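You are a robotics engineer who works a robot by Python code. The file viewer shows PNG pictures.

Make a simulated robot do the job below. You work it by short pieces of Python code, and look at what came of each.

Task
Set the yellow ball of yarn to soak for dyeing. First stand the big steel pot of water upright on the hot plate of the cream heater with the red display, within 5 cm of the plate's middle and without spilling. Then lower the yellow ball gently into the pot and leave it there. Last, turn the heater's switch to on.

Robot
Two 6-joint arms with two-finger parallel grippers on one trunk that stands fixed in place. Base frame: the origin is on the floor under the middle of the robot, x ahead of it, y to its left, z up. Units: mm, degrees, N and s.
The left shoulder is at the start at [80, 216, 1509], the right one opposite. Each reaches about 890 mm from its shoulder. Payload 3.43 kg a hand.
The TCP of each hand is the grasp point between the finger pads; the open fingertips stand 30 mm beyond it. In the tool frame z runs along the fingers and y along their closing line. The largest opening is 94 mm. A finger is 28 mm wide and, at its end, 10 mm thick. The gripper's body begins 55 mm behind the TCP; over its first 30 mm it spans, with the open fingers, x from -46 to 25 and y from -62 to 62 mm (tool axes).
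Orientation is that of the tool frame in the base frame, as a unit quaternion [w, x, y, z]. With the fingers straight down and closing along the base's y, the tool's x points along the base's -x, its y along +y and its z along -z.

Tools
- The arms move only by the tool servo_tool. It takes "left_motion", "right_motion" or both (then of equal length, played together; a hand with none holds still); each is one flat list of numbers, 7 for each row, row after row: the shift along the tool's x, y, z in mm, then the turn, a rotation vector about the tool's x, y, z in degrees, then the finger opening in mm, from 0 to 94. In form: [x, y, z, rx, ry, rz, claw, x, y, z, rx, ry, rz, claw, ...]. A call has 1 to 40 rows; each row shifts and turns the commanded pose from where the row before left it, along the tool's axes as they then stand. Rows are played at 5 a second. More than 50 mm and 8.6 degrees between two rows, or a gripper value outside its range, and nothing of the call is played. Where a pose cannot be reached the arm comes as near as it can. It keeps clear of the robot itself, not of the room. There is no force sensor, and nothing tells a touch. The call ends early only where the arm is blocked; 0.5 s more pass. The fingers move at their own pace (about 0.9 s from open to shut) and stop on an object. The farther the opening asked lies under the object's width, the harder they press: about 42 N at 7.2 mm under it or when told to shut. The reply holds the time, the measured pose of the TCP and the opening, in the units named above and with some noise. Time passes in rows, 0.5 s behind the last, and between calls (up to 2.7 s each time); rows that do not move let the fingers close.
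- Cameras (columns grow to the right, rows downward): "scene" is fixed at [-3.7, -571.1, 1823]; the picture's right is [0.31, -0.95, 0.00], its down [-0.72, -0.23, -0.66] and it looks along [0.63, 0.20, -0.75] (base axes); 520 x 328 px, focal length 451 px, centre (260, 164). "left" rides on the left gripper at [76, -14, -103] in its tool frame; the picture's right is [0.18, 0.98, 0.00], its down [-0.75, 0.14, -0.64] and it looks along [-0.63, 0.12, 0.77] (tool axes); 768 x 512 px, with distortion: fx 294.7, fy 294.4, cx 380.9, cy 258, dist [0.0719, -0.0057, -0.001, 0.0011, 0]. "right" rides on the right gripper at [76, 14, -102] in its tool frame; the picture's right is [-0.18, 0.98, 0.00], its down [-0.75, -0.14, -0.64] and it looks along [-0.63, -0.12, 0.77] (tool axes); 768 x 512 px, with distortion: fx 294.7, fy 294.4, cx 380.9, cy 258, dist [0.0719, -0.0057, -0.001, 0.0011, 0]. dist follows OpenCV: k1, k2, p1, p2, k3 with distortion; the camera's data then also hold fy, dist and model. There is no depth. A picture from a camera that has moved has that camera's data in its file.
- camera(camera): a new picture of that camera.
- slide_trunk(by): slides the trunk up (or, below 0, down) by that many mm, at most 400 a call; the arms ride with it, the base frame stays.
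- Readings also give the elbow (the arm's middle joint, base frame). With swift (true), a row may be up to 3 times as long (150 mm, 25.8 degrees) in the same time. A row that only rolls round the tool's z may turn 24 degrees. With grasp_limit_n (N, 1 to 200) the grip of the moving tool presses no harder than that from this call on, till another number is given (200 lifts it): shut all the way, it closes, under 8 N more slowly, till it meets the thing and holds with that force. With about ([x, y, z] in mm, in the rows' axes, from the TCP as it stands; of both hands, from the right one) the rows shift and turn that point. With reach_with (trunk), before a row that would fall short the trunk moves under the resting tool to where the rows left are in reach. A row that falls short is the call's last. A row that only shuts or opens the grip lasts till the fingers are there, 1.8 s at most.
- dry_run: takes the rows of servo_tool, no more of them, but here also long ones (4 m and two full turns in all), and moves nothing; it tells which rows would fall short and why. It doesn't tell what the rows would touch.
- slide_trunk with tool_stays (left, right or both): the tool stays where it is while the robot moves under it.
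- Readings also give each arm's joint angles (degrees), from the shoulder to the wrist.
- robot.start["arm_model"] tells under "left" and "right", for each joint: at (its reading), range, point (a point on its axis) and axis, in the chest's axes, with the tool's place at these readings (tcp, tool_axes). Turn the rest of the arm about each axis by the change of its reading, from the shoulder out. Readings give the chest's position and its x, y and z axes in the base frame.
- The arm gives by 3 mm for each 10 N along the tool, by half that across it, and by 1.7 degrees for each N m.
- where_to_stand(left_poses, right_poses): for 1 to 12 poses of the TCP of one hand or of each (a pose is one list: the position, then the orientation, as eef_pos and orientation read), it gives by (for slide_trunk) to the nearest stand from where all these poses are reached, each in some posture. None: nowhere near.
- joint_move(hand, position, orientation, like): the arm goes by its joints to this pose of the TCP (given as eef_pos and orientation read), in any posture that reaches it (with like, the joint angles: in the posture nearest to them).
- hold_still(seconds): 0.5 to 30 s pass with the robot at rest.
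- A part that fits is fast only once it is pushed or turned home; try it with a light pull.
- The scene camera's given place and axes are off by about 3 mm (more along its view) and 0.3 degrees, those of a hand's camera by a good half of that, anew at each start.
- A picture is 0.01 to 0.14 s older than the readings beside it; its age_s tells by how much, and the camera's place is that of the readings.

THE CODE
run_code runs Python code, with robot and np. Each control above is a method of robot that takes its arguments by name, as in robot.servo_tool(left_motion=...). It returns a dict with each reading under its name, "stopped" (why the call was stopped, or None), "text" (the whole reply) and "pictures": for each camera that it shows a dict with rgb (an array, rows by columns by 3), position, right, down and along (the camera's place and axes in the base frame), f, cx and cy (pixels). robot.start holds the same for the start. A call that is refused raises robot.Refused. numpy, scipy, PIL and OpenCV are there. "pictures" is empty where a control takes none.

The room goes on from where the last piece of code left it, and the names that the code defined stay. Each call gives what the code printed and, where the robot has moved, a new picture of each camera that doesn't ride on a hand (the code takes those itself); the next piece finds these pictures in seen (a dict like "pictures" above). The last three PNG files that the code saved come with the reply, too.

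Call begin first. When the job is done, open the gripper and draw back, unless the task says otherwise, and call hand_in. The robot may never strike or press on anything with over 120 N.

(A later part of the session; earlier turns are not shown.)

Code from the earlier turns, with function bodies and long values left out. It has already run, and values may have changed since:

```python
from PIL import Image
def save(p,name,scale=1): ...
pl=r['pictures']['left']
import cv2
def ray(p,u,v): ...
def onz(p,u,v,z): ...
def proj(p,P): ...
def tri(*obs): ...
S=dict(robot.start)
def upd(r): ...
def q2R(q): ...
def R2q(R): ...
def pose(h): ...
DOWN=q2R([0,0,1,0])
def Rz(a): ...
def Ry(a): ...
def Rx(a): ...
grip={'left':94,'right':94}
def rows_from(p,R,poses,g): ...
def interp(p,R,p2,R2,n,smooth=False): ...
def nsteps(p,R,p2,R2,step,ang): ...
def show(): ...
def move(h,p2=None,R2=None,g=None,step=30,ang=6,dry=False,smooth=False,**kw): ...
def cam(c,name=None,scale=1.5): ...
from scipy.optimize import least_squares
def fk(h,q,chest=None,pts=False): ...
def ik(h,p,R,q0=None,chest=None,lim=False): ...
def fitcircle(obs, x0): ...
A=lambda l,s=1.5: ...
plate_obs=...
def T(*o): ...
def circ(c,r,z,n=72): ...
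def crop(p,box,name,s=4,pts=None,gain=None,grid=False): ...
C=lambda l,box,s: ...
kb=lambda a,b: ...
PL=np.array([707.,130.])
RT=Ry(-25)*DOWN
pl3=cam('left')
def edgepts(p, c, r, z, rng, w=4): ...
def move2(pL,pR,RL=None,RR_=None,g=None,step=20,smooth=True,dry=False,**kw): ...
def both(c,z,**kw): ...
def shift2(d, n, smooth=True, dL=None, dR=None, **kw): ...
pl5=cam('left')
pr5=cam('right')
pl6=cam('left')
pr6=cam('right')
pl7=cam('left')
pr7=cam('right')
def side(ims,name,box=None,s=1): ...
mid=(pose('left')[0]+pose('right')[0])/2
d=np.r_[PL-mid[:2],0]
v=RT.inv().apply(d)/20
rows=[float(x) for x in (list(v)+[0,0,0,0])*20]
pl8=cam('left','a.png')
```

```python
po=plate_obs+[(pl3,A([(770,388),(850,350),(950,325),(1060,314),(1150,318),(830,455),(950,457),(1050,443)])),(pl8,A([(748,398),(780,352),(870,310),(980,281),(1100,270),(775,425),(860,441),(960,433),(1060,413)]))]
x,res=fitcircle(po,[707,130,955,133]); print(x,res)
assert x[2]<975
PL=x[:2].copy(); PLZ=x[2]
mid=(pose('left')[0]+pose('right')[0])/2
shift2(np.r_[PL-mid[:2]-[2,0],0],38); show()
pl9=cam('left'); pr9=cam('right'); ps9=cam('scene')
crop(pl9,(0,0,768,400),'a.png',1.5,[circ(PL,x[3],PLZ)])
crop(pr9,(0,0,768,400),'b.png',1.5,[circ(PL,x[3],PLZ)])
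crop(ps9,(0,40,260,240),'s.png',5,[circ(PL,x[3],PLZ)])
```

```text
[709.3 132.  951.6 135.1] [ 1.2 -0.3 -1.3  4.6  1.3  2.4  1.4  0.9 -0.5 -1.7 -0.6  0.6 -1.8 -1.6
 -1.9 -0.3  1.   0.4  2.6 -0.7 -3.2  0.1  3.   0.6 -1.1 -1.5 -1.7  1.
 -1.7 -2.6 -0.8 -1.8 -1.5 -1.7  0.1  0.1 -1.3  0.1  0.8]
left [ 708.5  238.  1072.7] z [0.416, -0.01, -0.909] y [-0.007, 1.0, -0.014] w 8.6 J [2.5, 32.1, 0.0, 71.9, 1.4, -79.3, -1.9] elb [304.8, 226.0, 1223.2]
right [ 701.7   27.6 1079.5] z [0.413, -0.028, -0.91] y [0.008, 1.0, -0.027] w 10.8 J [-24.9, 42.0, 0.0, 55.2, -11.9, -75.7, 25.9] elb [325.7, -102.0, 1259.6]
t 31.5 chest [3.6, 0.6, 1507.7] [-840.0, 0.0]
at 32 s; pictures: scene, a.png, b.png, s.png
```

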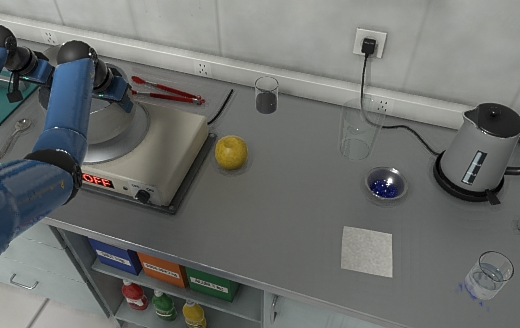

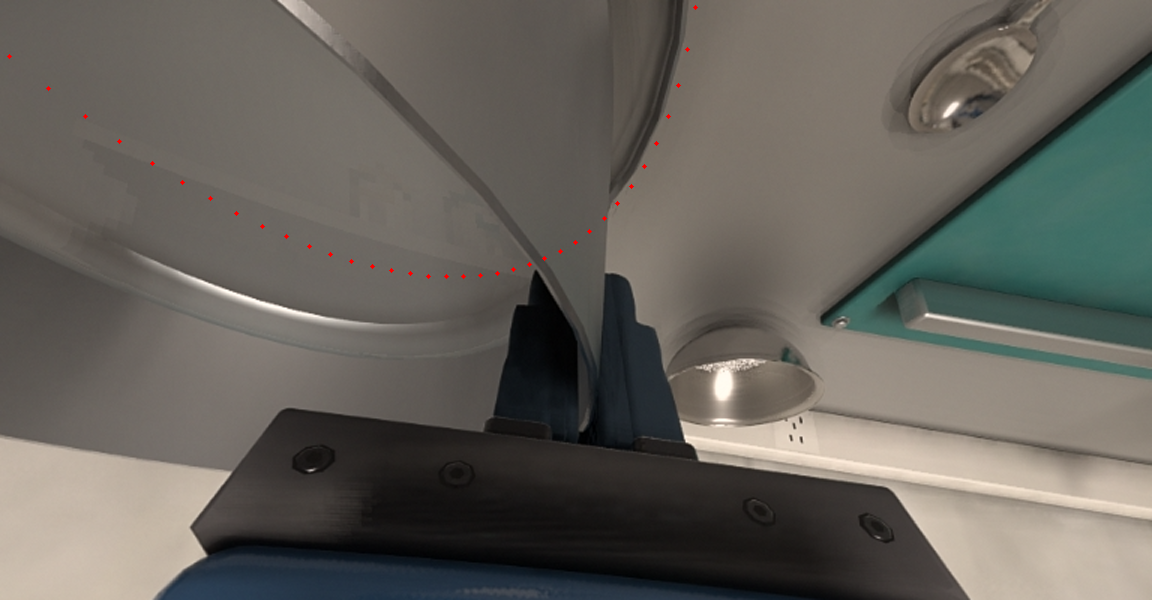

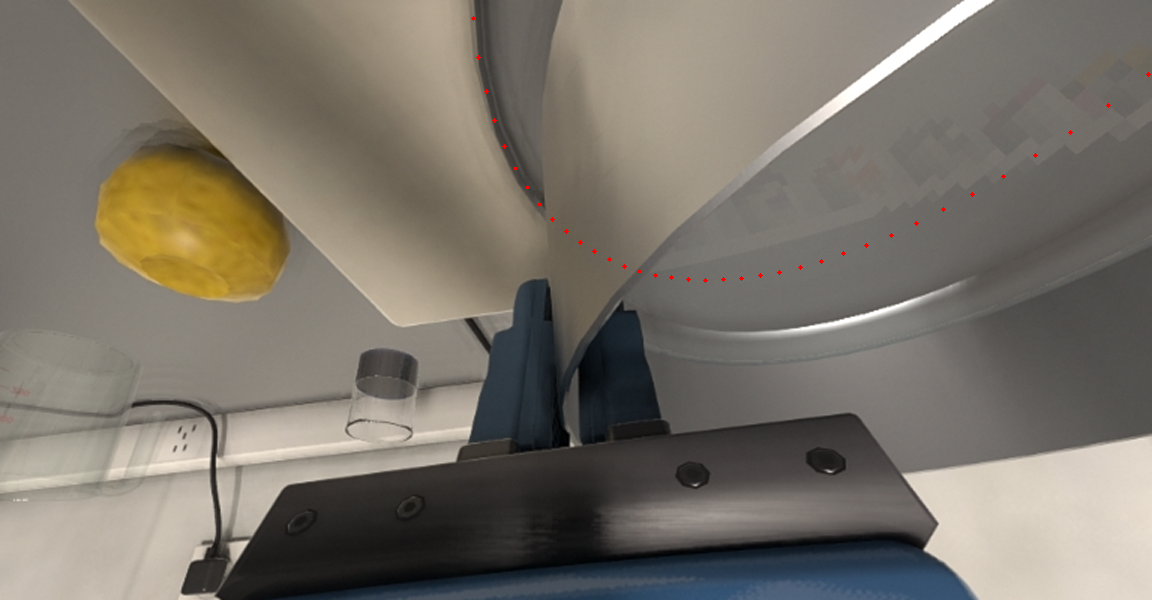

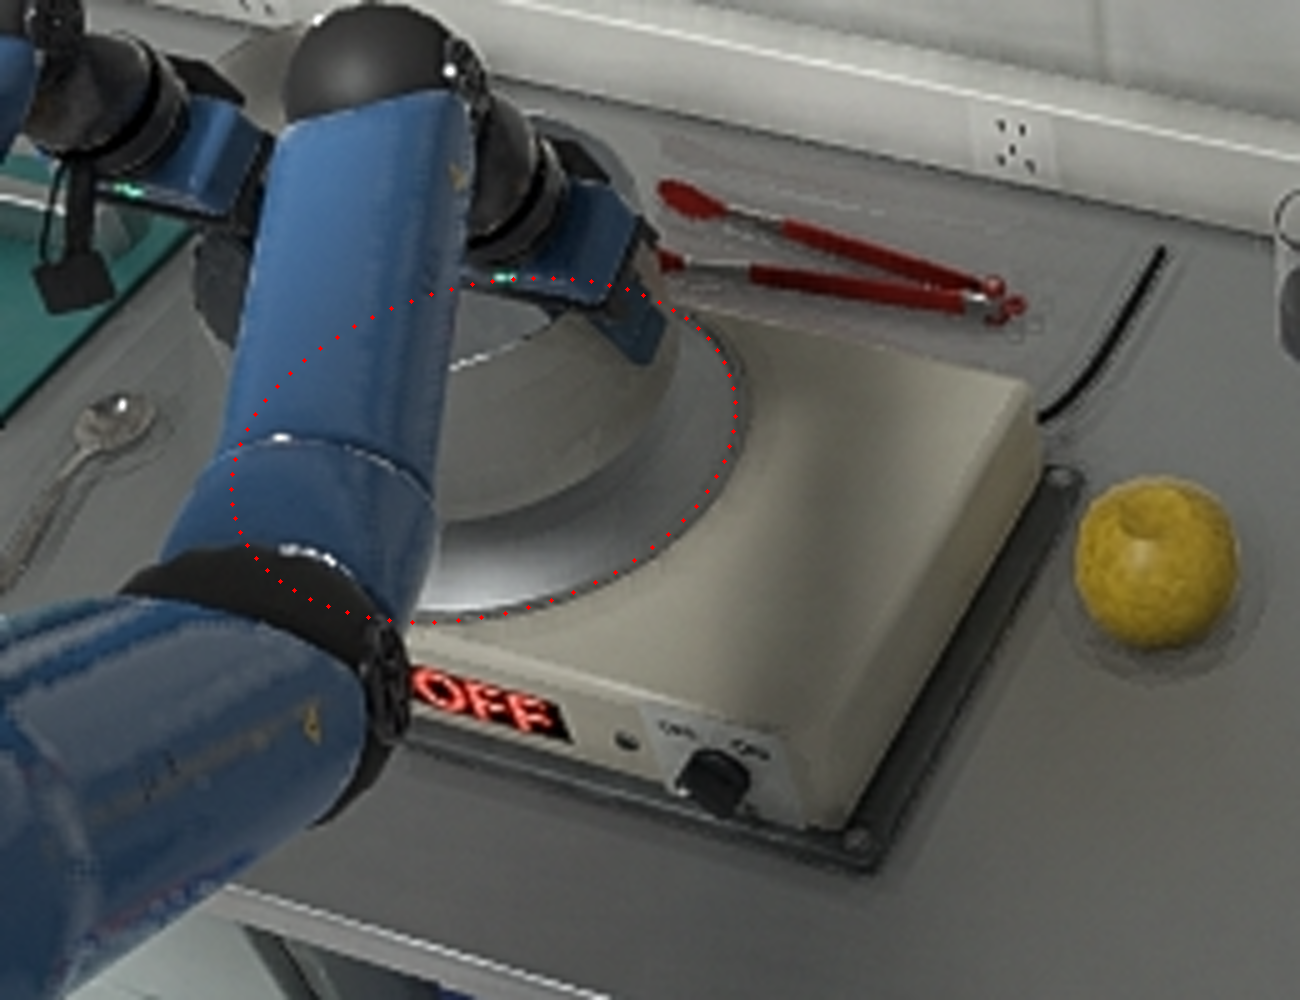

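```python
shift2(None,8,dL=[-1,-1.5,-24],dR=[3,-1.5,-30]); 
def brief(): print(np.array(S['left_eef_pos']),np.array(S['right_eef_pos']),S['chest position'],S['left_width'],S['right_width'])
brief()
for i in range(9):
    shift2([0,0,-3],1); brief()
    if S['chest position'][0]<1.6: break
show()
pl10=cam('left'); pr10=cam('right'); ps10=cam('scene')
side([pl9,pl10],'a.png',(200,0,560,330),2); side([pr9,pr10],'b.png',(250,0,610,330),2)
crop(ps10,(0,40,260,240),'s.png',5)
```

```text
[ 707.   237.7 1049.5] [ 704.5   26.4 1049.8] [3.7, 0.6, 1507.7] 8.6 10.2
[ 707.   237.5 1045.4] [ 705.2   24.3 1044.4] [3.8, 0.6, 1507.7] 8.6 10.2
[ 707.5  236.9 1042.1] [ 703.5   25.3 1042. ] [3.9, 0.6, 1507.7] 8.6 10.2
[ 708.5  237.5 1039.2] [ 705.    24.1 1039. ] [3.6, 0.7, 1507.7] 8.6 10.2
[ 707.   236.  1036.5] [ 703.8   25.  1037.6] [3.5, 0.5, 1507.7] 8.6 10.2
[ 707.9  238.1 1034.1] [ 704.    26.2 1033.6] [3.5, 0.6, 1507.7] 8.6 10.2
[ 707.3  237.5 1033.4] [ 703.5   26.2 1033.6] [2.0, 0.5, 1507.7] 8.6 10.2
[ 707.2  237.6 1033.2] [ 703.5   26.3 1033.6] [0.8, 0.8, 1509.2] 8.6 10.2
left [ 707.2  237.6 1033.2] z [0.422, 0.015, -0.907] y [-0.026, 1.0, 0.005] w 8.6 J [2.0, 31.4, 0.0, 65.4, 0.0, -71.7, -0.7] elb [302.3, 225.2, 1217.8]
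right [ 703.5   26.3 1033.6] z [0.418, -0.021, -0.908] y [0.005, 1.0, -0.021] w 10.2 J [-24.6, 43.3, 0.0, 44.4, -12.4, -65.9, 27.6] elb [330.1, -99.8, 1267.0]
t 37.0 chest [0.8, 0.8, 1509.2] [-840.0, 0.0]
at 37 s; pictures: scene, a.png, b.png, s.png
```

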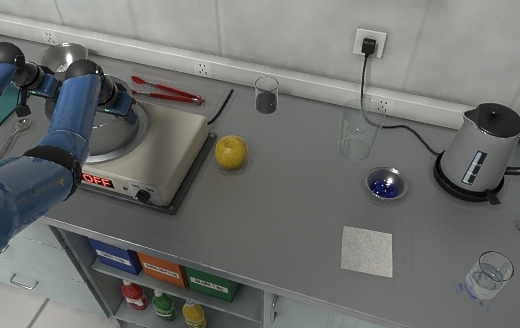

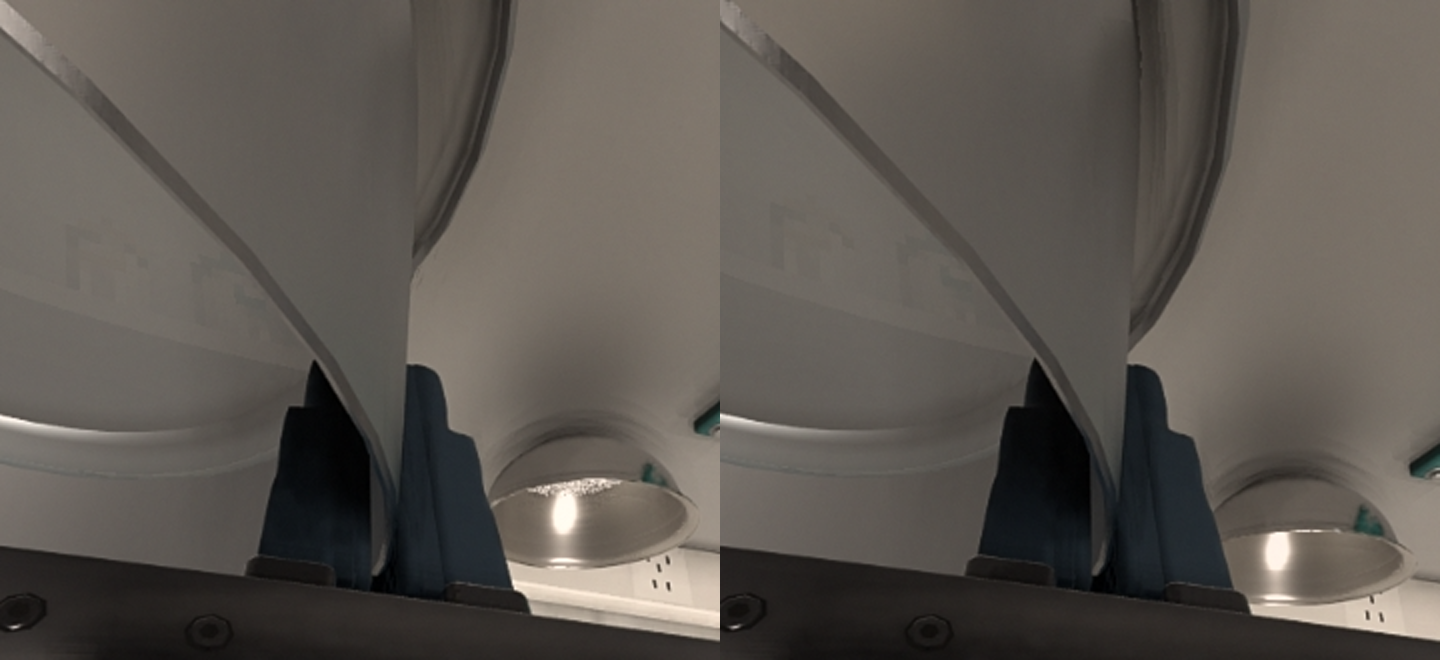

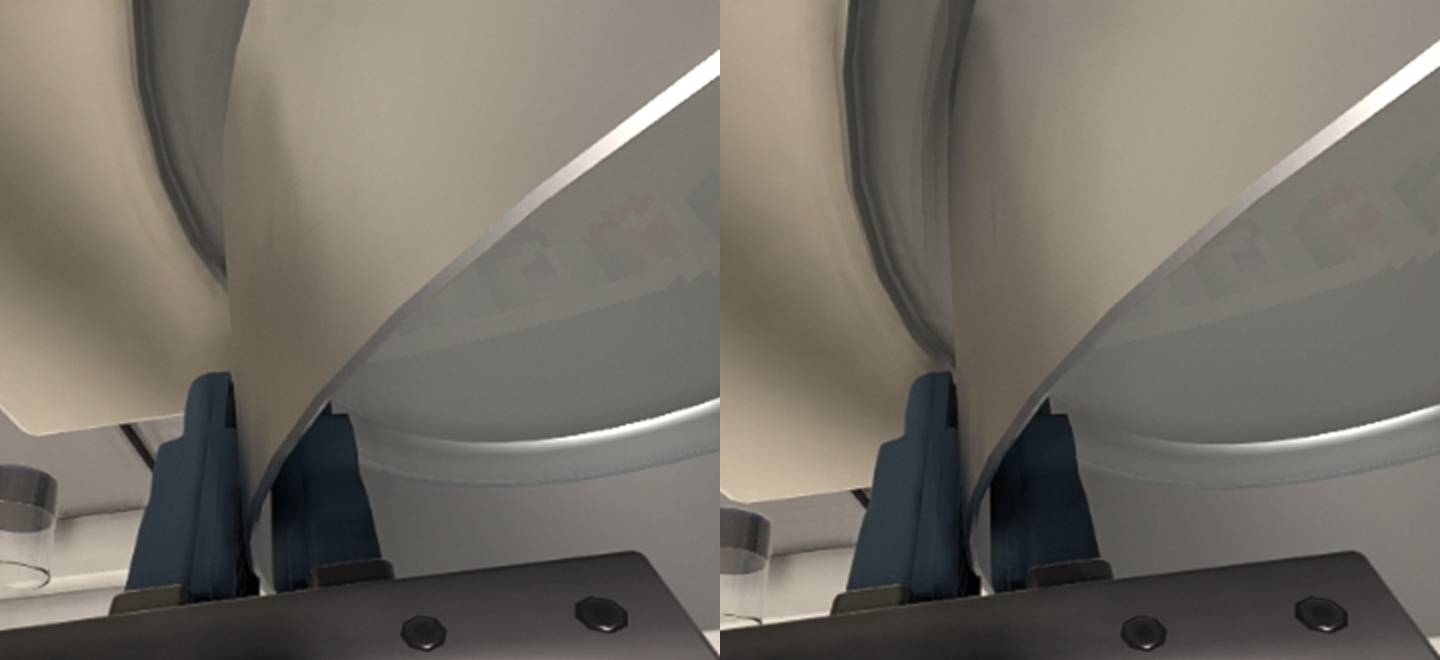

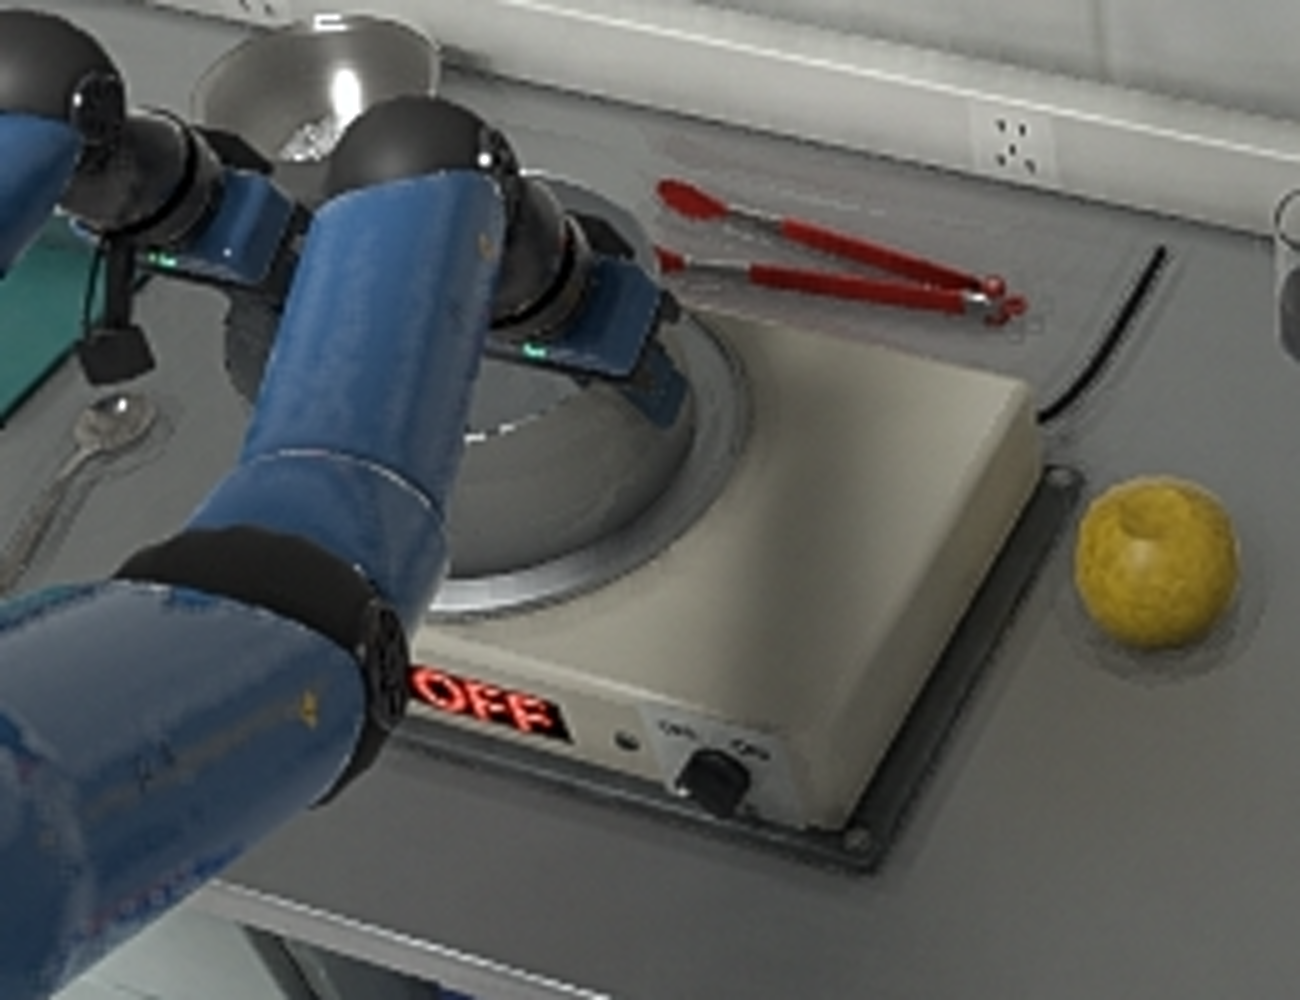

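```python
for g in (10,18,30,44):
    grip['left']=grip['right']=g; shift2([0,0,0],1); brief()
shift2([-20,0,100],8); show()
pl11=cam('left','a.png'); pr11=cam('right','b.png'); ps11=cam('scene','s.png',3)
```

```text
[ 704.9  238.7 1033.8] [ 705.4   25.3 1032.6] [0.2, -1.2, 1507.8] 10.5 24.9
[ 706.2  238.9 1033.8] [ 705.9   24.8 1031. ] [-0.7, -0.7, 1509.1] 17.7 18.0
[ 705.9  238.7 1033.9] [ 705.7   25.4 1031.1] [-0.7, -0.6, 1509.1] 29.6 30.1
[ 706.3  238.8 1034.3] [ 706.2   25.6 1031.6] [-0.6, -0.6, 1509.1] 43.8 43.8
left [ 684.9  239.3 1131.3] z [0.422, 0.0, -0.907] y [0.0, 1.0, 0.0] w 43.8 J [2.6, 30.4, 0.0, 85.1, 1.1, -90.5, -2.3] elb [294.6, 227.0, 1215.9]
right [ 684.9   25.2 1132. ] z [0.422, 0.003, -0.907] y [-0.004, 1.0, 0.001] w 43.8 J [-24.9, 39.3, 0.0, 69.4, -10.1, -85.7, 23.3] elb [314.6, -107.3, 1249.9]
t 42.8 chest [-0.6, -0.6, 1509.1] [-840.0, 0.0]
at 43 s; pictures: scene, a.png, b.png, s.png
```

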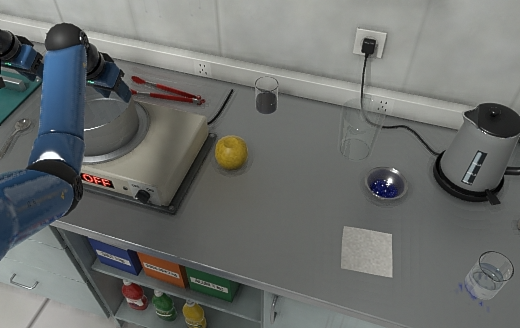

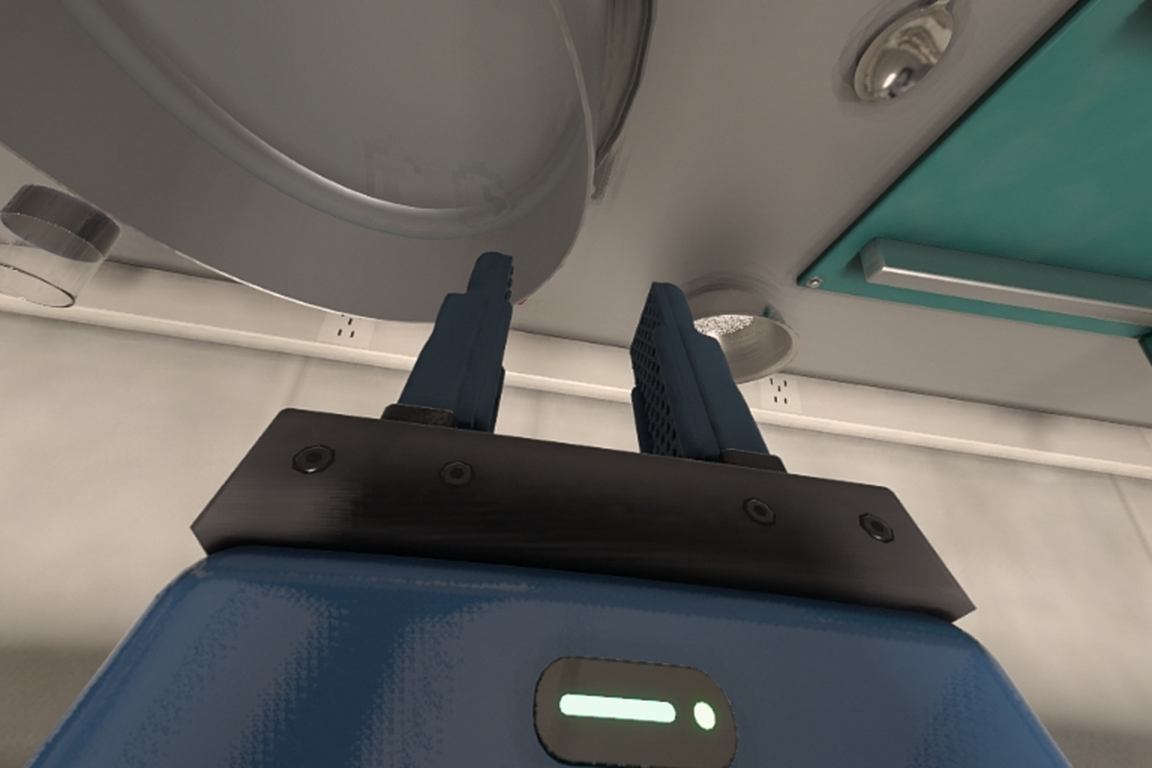

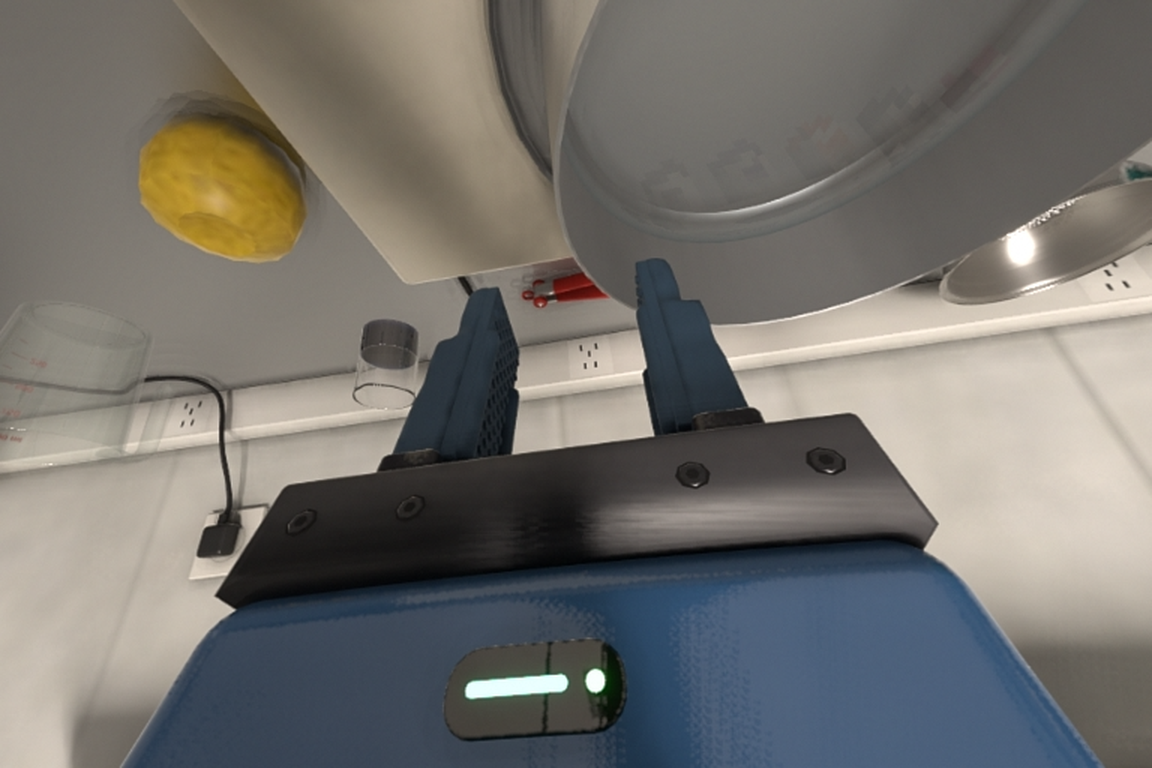

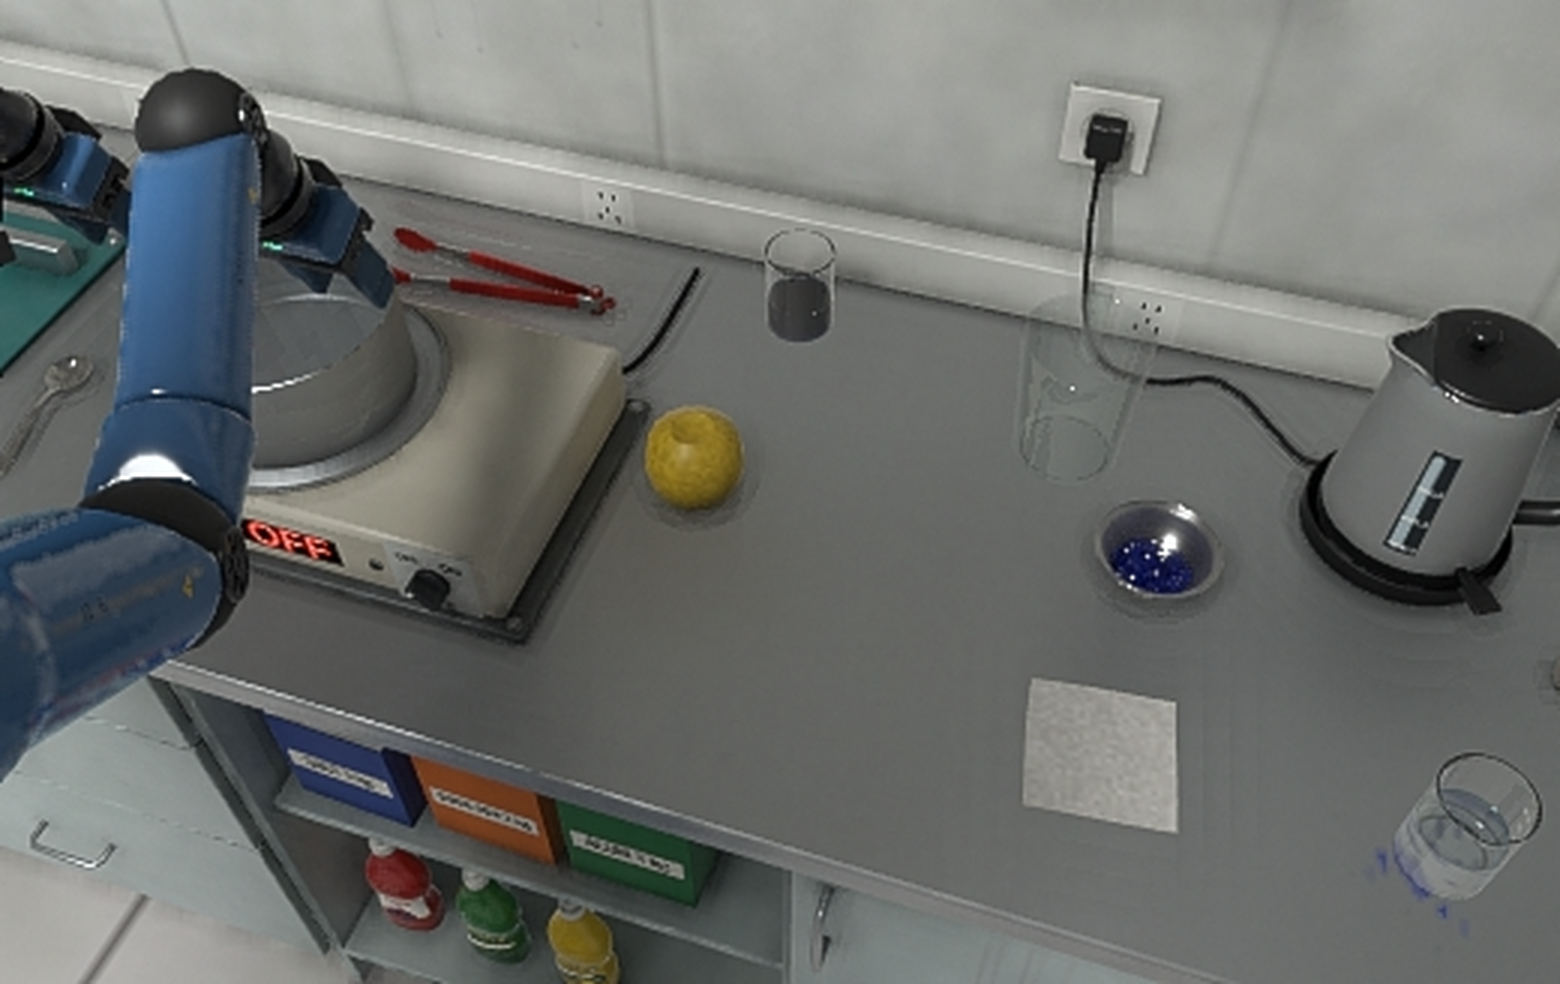

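```python
RP=Rz(10)*Ry(-42)*DOWN
move('left',[600,420,1230],RP,dry=True)
move('left',[600,420,1230],RP)
move('right',[680,-120,1132],RT,g=94); v1=cam('right')
move('right',[680,-236,1100],RT); v2=cam('right','a.png')
move('right',[680,-350,1060],RT); v3=cam('right','b.png')
move('right',[690,-236,1020],RT); v4=cam('right','c.png'); vs=cam('scene')
show()
```

```text
every row is in reach
left [ 600.9  422.6 1232.9] z [0.656, 0.116, -0.746] y [-0.18, 0.984, -0.005] w 43.8 J [25.3, 22.9, 0.0, 111.7, 10.2, -93.7, -10.5] elb [235.6, 290.3, 1189.5]
right [ 690.6 -238.1 1019.6] z [0.424, -0.006, -0.906] y [0.003, 1.0, -0.005] w 93.9 J [2.4, 28.1, 0.0, 68.4, 0.7, -71.5, -2.4] elb [283.5, -224.0, 1207.6]
t 51.9 chest [-0.1, 0.5, 1508.2] [-840.0, 0.0]
at 52 s; pictures: scene, a.png, b.png, c.png
```

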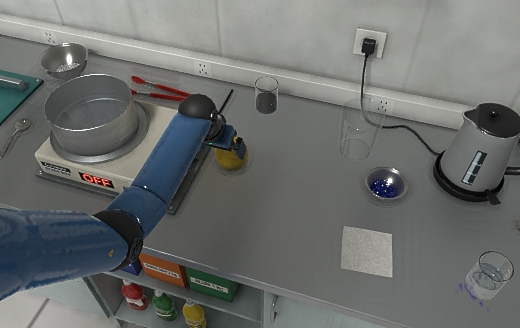

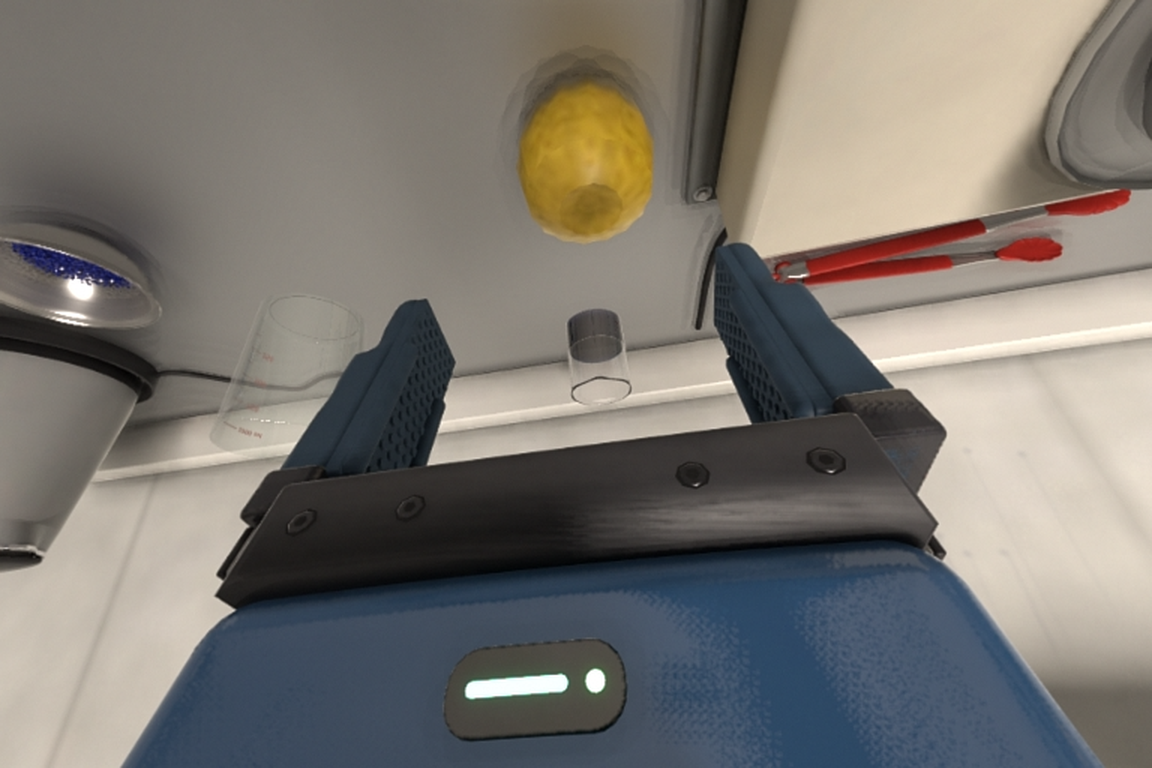

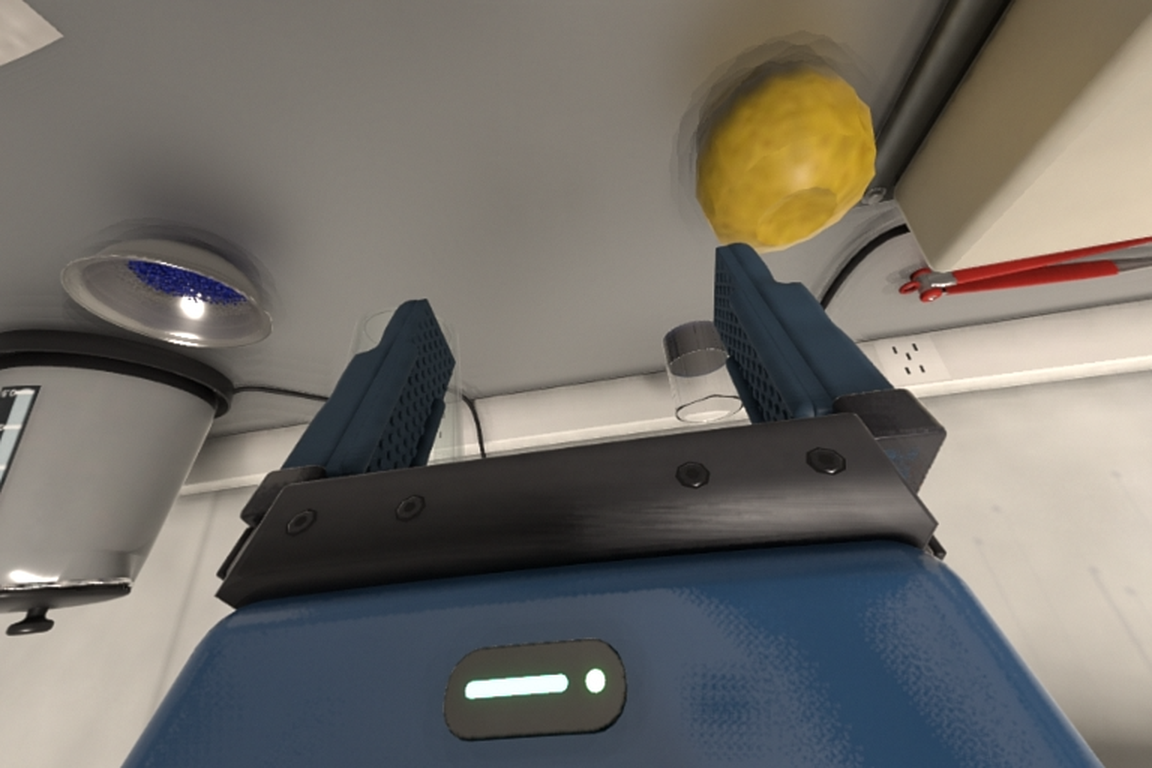

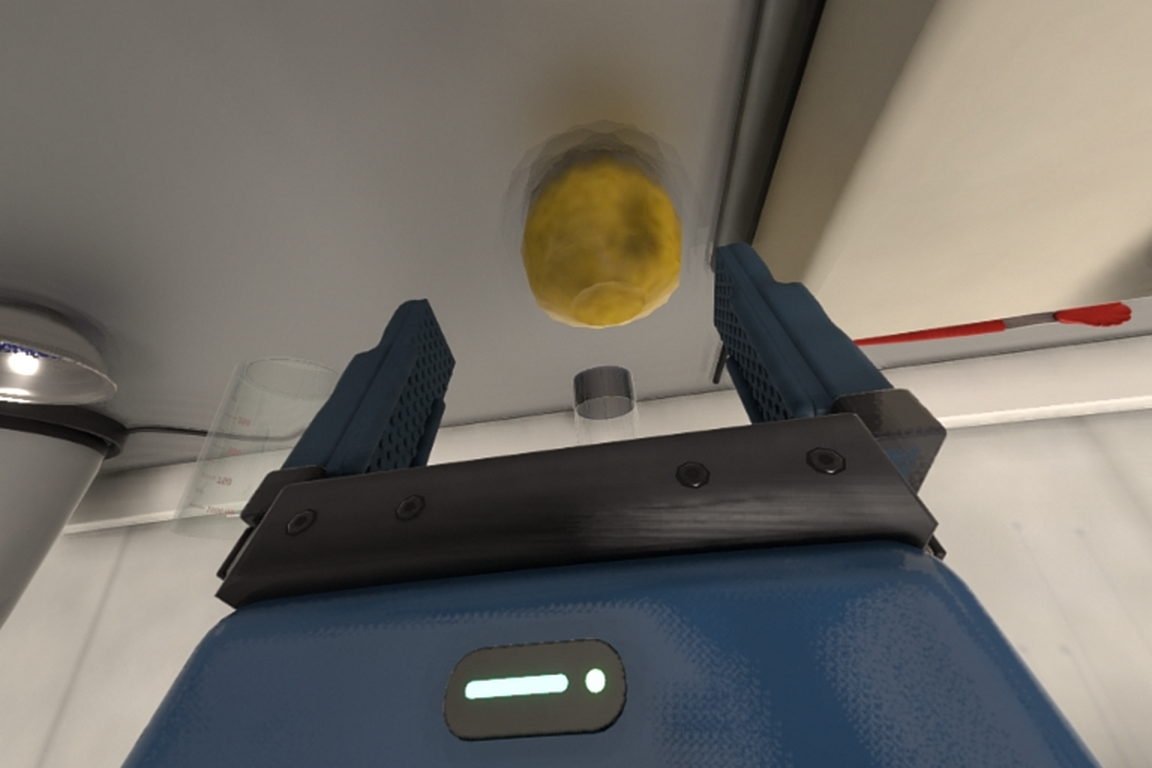

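```python
def ballmask(p,c0=(777,-236,900)):
    im=p['rgb'].astype(float); R,G,B=im[...,0],im[...,1],im[...,2]
    sat=(np.minimum(R,G*1.15)-B)/(R+20)
    m=(sat>0.45).astype(np.uint8)
    m=cv2.morphologyEx(m,cv2.MORPH_CLOSE,np.ones((3,3),np.uint8))
    n,lab,st,cen=cv2.connectedComponentsWithStats(m)
    uv=proj(p,c0)[0]; k=1+np.argmin([np.linalg.norm(cen[i]-uv)+(1e3 if st[i,4]<200 else 0) for i in range(1,n)])
    cs,_=cv2.findContours((lab==k).astype(np.uint8),cv2.RETR_EXTERNAL,cv2.CHAIN_APPROX_NONE)
    c=max(cs,key=len)[:,0,:].astype(float)
    d=c-c.mean(0); c=c+.5*d/np.linalg.norm(d,axis=1)[:,None]
    return c
views={'v1':v1,'v2':v2,'v3':v3,'v4':v4,'pr11':pr11,'pr9':pr9,'pl':pl}
tiles=[];RAYS={}
for k,p in views.items():
    c=ballmask(p); RAYS[k]=(p['position'],np.array([ray(p,u,v)[1] for u,v in c[::3]]))
    im=p['rgb'].copy()
    for u,v in c[::3]: im[int(round(v)),int(round(u))]=(255,0,0)
    u,v=c.mean(0).astype(int); im=cv2.copyMakeBorder(im,90,90,90,90,0)
    tiles.append(cv2.resize(im[v:v+180,u:u+180],None,fx=2,fy=2,interpolation=cv2.INTER_NEAREST))
    D=RAYS[k][1]; s=np.linalg.lstsq(D,np.ones(len(D)),rcond=None)[0]; a=np.arccos(1/np.linalg.norm(s)); print(k,np.degrees(a).round(2))
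tiles.append(tiles[0]*0)
Image.fromarray(np.vstack([np.hstack(tiles[:4]),np.hstack(tiles[4:])])).save('a.png')
def ellres(x,keys):
    M=Rz(x[6]).as_matrix()/x[3:6]; out=[]
    for k in keys:
        o,D=RAYS[k]; o2=(o-x[:3])@M; D2=D@M; D2/=np.linalg.norm(D2,axis=1)[:,None]
        out.append((np.linalg.norm(np.cross(D2,o2),axis=1)-1)*42)
    return np.concatenate(out)
for keys in (['v1','v2','v3','v4','pr11'],list(views)):
    s=least_squares(ellres,[777,-236,900,43,42,41,10],args=(keys,),loss='soft_l1'); print(s.x,s.fun.std().round(2))
EB=s.x
```

```text
v1 6.55
v2 7.52
v3 7.84
v4 9.34
pr11 5.62
pr9 6.08
pl 4.99
[ 777.2 -228.9  901.5   43.7   44.3   42.2  -17.1] 1.07
[ 776.5 -228.9  902.1   44.4   43.9   41.4   42.6] 1.22
at 52 s; pictures: a.png
```

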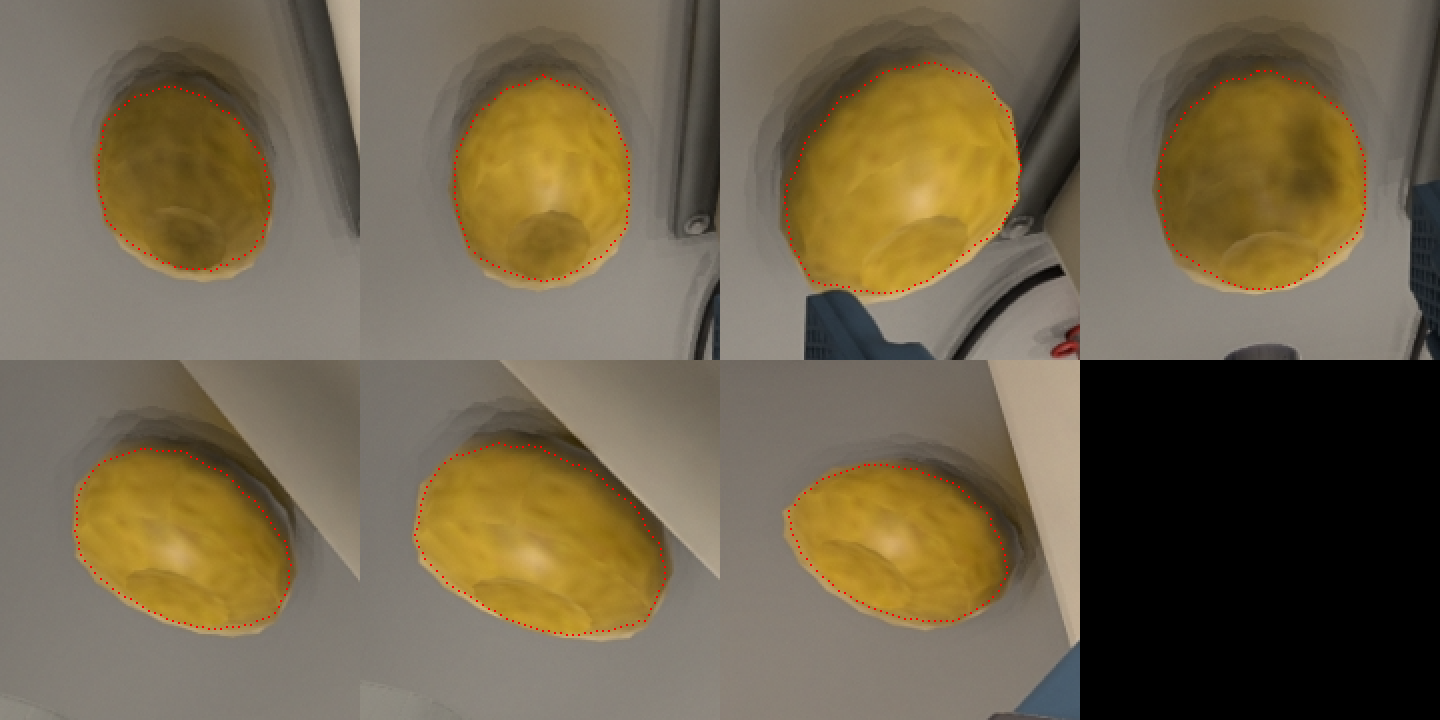

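```python
from scipy.ndimage import map_coordinates
def ballout(p,c0=(777,-229,902),thr=0.27):
    im=cv2.GaussianBlur(p['rgb'].astype(np.float32),(0,0),0.6); R,G,B=im[...,0],im[...,1],im[...,2]
    sat=(0.5*(R+G)-B)/(0.5*(R+G)+10)
    uv=proj(p,c0)[0]; out=[]
    for a in np.radians(np.arange(0,360,4)):
        s=np.arange(10,140,.2); u=uv[0]+s*np.cos(a); v=uv[1]+s*np.sin(a)
        pr_=map_coordinates(sat,[v,u],order=1,mode='nearest')
        idx=np.where((pr_<thr)&(s>22))[0]
        if len(idx): out.append((u[idx[0]],v[idx[0]]))
    return np.array(out)
tiles=[]
for k,p in views.items():
    c=ballout(p); RAYS[k]=(p['position'],np.array([ray(p,u,v)[1] for u,v in c]))
    u0,v0=c.mean(0).astype(int)-75
    im=cv2.copyMakeBorder(p['rgb'],90,90,90,90,0)[v0+90:v0+240,u0+90:u0+240]
    im=cv2.resize(im,None,fx=3,fy=3,interpolation=cv2.INTER_CUBIC)
    for u,v in c: cv2.circle(im,(int((u-u0+.5)*3),int((v-v0+.5)*3)),1,(255,0,0),-1)
    tiles.append(im)
Image.fromarray(np.vstack([np.hstack(tiles[:3]),np.hstack(tiles[3:6])])).save('a.png')
s=least_squares(ellres,[777,-229,900,43,42,41,10],args=(['v1','v2','v3','v4','pr11','pr9'],),loss='soft_l1'); print(s.x,s.fun.std().round(2)); EB=s.x
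for k in views:
    o,D=RAYS[k]; w=EB[:3]-o; P=o+D*(D@w)[:,None]-EB[:3]
    h=np.cross(w,[0,0,1.]);h/=np.linalg.norm(h); e=P@h
    print(k,'dir',np.degrees(np.arctan2(h[1],h[0])).round(0),'width',(e.max()-e.min()).round(1),e.max().round(1),e.min().round(1),'z',P[e.argmax(),2].round(0),P[e.argmin(),2].round(0))
```

```text
[ 778.7 -229.3  899.1   47.8   46.    46.6  -17.1] 3.46
v1 dir -120.0 width 90.7 44.7 -46.0 z 2.0 6.0
v2 dir -92.0 width 90.6 45.9 -44.8 z 2.0 1.0
v3 dir -63.0 width 90.8 44.9 -46.0 z -1.0 4.0
v4 dir -91.0 width 90.5 46.0 -44.6 z 1.0 2.0
pr11 dir -142.0 width 90.7 45.0 -45.7 z 4.0 5.0
pr9 dir -145.0 width 90.9 45.5 -45.4 z 3.0 2.0
pl dir -143.0 width 92.1 48.5 -43.6 z 1.0 1.0
at 52 s; pictures: a.png
```

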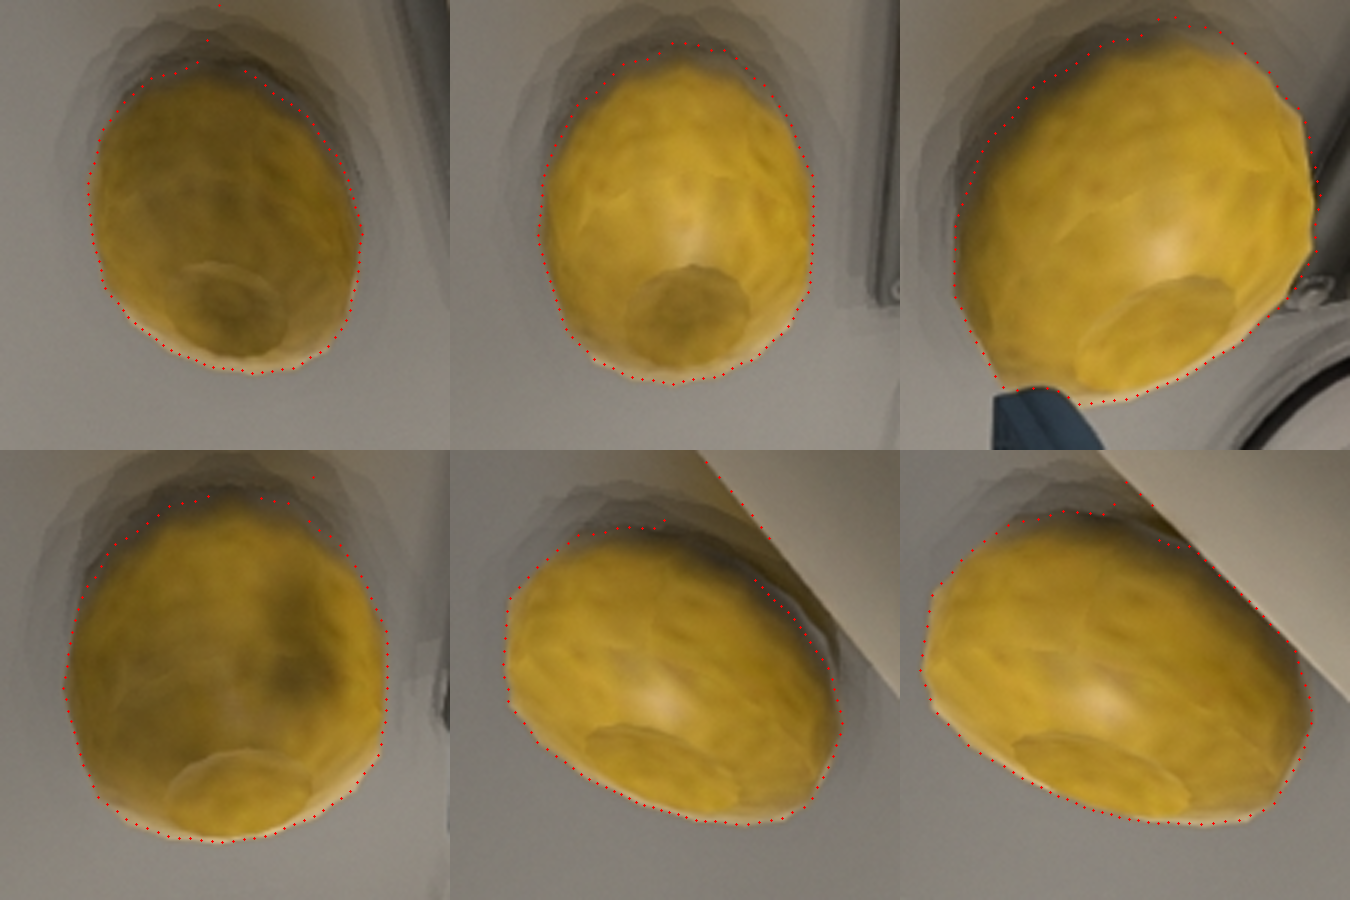

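```python
BALL=np.array([777.5,-229.5,903.]); POT2=np.array([707.,132.])
ch0=np.array([0,0,1508.3])
def chk(h,p,R,dz,q0=(0,50,0,50,0,-70,0)):
    q,e,m=ik(h,np.array(p,float),R,np.array(q0,float),ch0+[0,0,dz]); 
    return (int(q[3]),int(q[5]),int(m)) if e<.5 else 'X%d'%e
for tilt in (15,20,25,30):
    for dz in (-100,-150,-200,-250,-300):
        R=Ry(-tilt)*DOWN; z=R.apply([0,0,1]); R2=Rz(29)*R; z2=R2.apply([0,0,1])
        c=np.r_[POT2-10*np.array([.87,.48]),1001]
        print(tilt,dz,'pick',chk('right',BALL-12*z,R,dz),'up',chk('right',BALL-12*z+[-40,0,230],R,dz),'over',chk('right',c-12*z2+[0,0,125],R2,dz),'in',chk('right',c-12*z2,R2,dz))
```

```text
15 -100 pick X20 up (68, -105, 9) over (45, -93, 21) in (24, -70, 22)
15 -150 pick X3 up (69, -110, 4) over (48, -98, 16) in (37, -82, 32)
15 -200 pick (34, -76, 32) up (68, -115, 0) over (47, -102, 12) in (44, -89, 25)
15 -250 pick (44, -85, 29) up (67, -118, -3) over (45, -106, 8) in (47, -96, 19)
15 -300 pick (49, -92, 22) up (63, -121, -6) over (40, -107, 7) in (48, -100, 14)
20 -100 pick X8 up (73, -102, 12) over (54, -92, 22) in (39, -73, 37)
20 -150 pick (33, -65, 31) up (75, -108, 6) over (56, -97, 17) in (48, -82, 33)
20 -200 pick (45, -76, 38) up (75, -113, 1) over (56, -102, 12) in (53, -89, 25)
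20 -250 pick (52, -84, 30) up (73, -117, -2) over (55, -105, 9) in (56, -95, 19)
20 -300 pick (57, -91, 23) up (70, -120, -5) over (51, -108, 6) in (57, -100, 14)
25 -100 pick (24, -50, 22) up (79, -99, 15) over (61, -90, 24) in (48, -71, 43)
25 -150 pick (43, -65, 41) up (80, -105, 9) over (63, -95, 19) in (55, -80, 34)
25 -200 pick (53, -74, 40) up (80, -110, 4) over (64, -100, 14) in (60, -87, 28)
25 -250 pick (59, -82, 32) up (79, -114, 0) over (63, -104, 10) in (63, -93, 21)
25 -300 pick (64, -89, 25) up (76, -118, -3) over (60, -107, 7) in (64, -98, 16)
30 -100 pick (36, -50, 34) up (83, -95, 19) over (67, -87, 27) in (54, -69, 45)
30 -150 pick (50, -62, 48) up (85, -101, 13) over (69, -93, 21) in (61, -77, 37)
30 -200 pick (59, -71, 43) up (85, -107, 7) over (70, -98, 16) in (66, -84, 30)
30 -250 pick (65, -79, 35) up (84, -111, 3) over (69, -102, 12) in (69, -90, 24)
30 -300 pick (69, -85, 29) up (82, -115, 0) over (67, -105, 9) in (70, -95, 19)
at 52 s; pictures: none, as the robot has not moved
```

```python
r=upd(robot.slide_trunk(by=-190,tool_stays='right')); show()
RB=Ry(-15)*DOWN; zb=RB.apply([0,0,1])
G=BALL-13*zb
move('right',G+[0,0,85],RB,dry=True)
move('right',G+[0,0,85],RB,step=20); show()
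v5=cam('right','a.png'); cam('scene','s.png',3);
```

```text
left [ 601.1  422.5 1043.4] z [0.655, 0.116, -0.746] y [-0.179, 0.984, -0.004] w 43.8 J [25.3, 22.9, 0.0, 111.7, 10.2, -93.7, -10.5] elb [237.0, 288.0, 999.1]
right [ 690.6 -239.6 1020.5] z [0.424, -0.002, -0.906] y [-0.007, 1.0, -0.006] w 93.9 J [2.5, 36.3, 0.0, 89.8, 1.0, -101.0, -2.5] elb [323.5, -225.4, 1049.6]
t 55.3 chest [0.6, 0.9, 1318.5] [-650.0, 190.0]
every row is in reach
left [ 600.2  422.4 1042.4] z [0.655, 0.116, -0.746] y [-0.179, 0.984, -0.004] w 43.8 J [25.3, 22.8, 0.0, 111.7, 10.2, -93.6, -10.6] elb [237.0, 288.0, 999.1]
right [ 772.9 -227.6 1000.4] z [0.258, -0.004, -0.966] y [0.003, 1.0, -0.004] w 93.9 J [1.0, 56.6, 0.0, 48.7, 0.2, -90.3, -0.9] elb [401.1, -222.2, 1150.2]
t 56.7 chest [0.7, 1.2, 1318.5] [-650.0, 190.0]
at 57 s; pictures: scene, a.png, s.png
```

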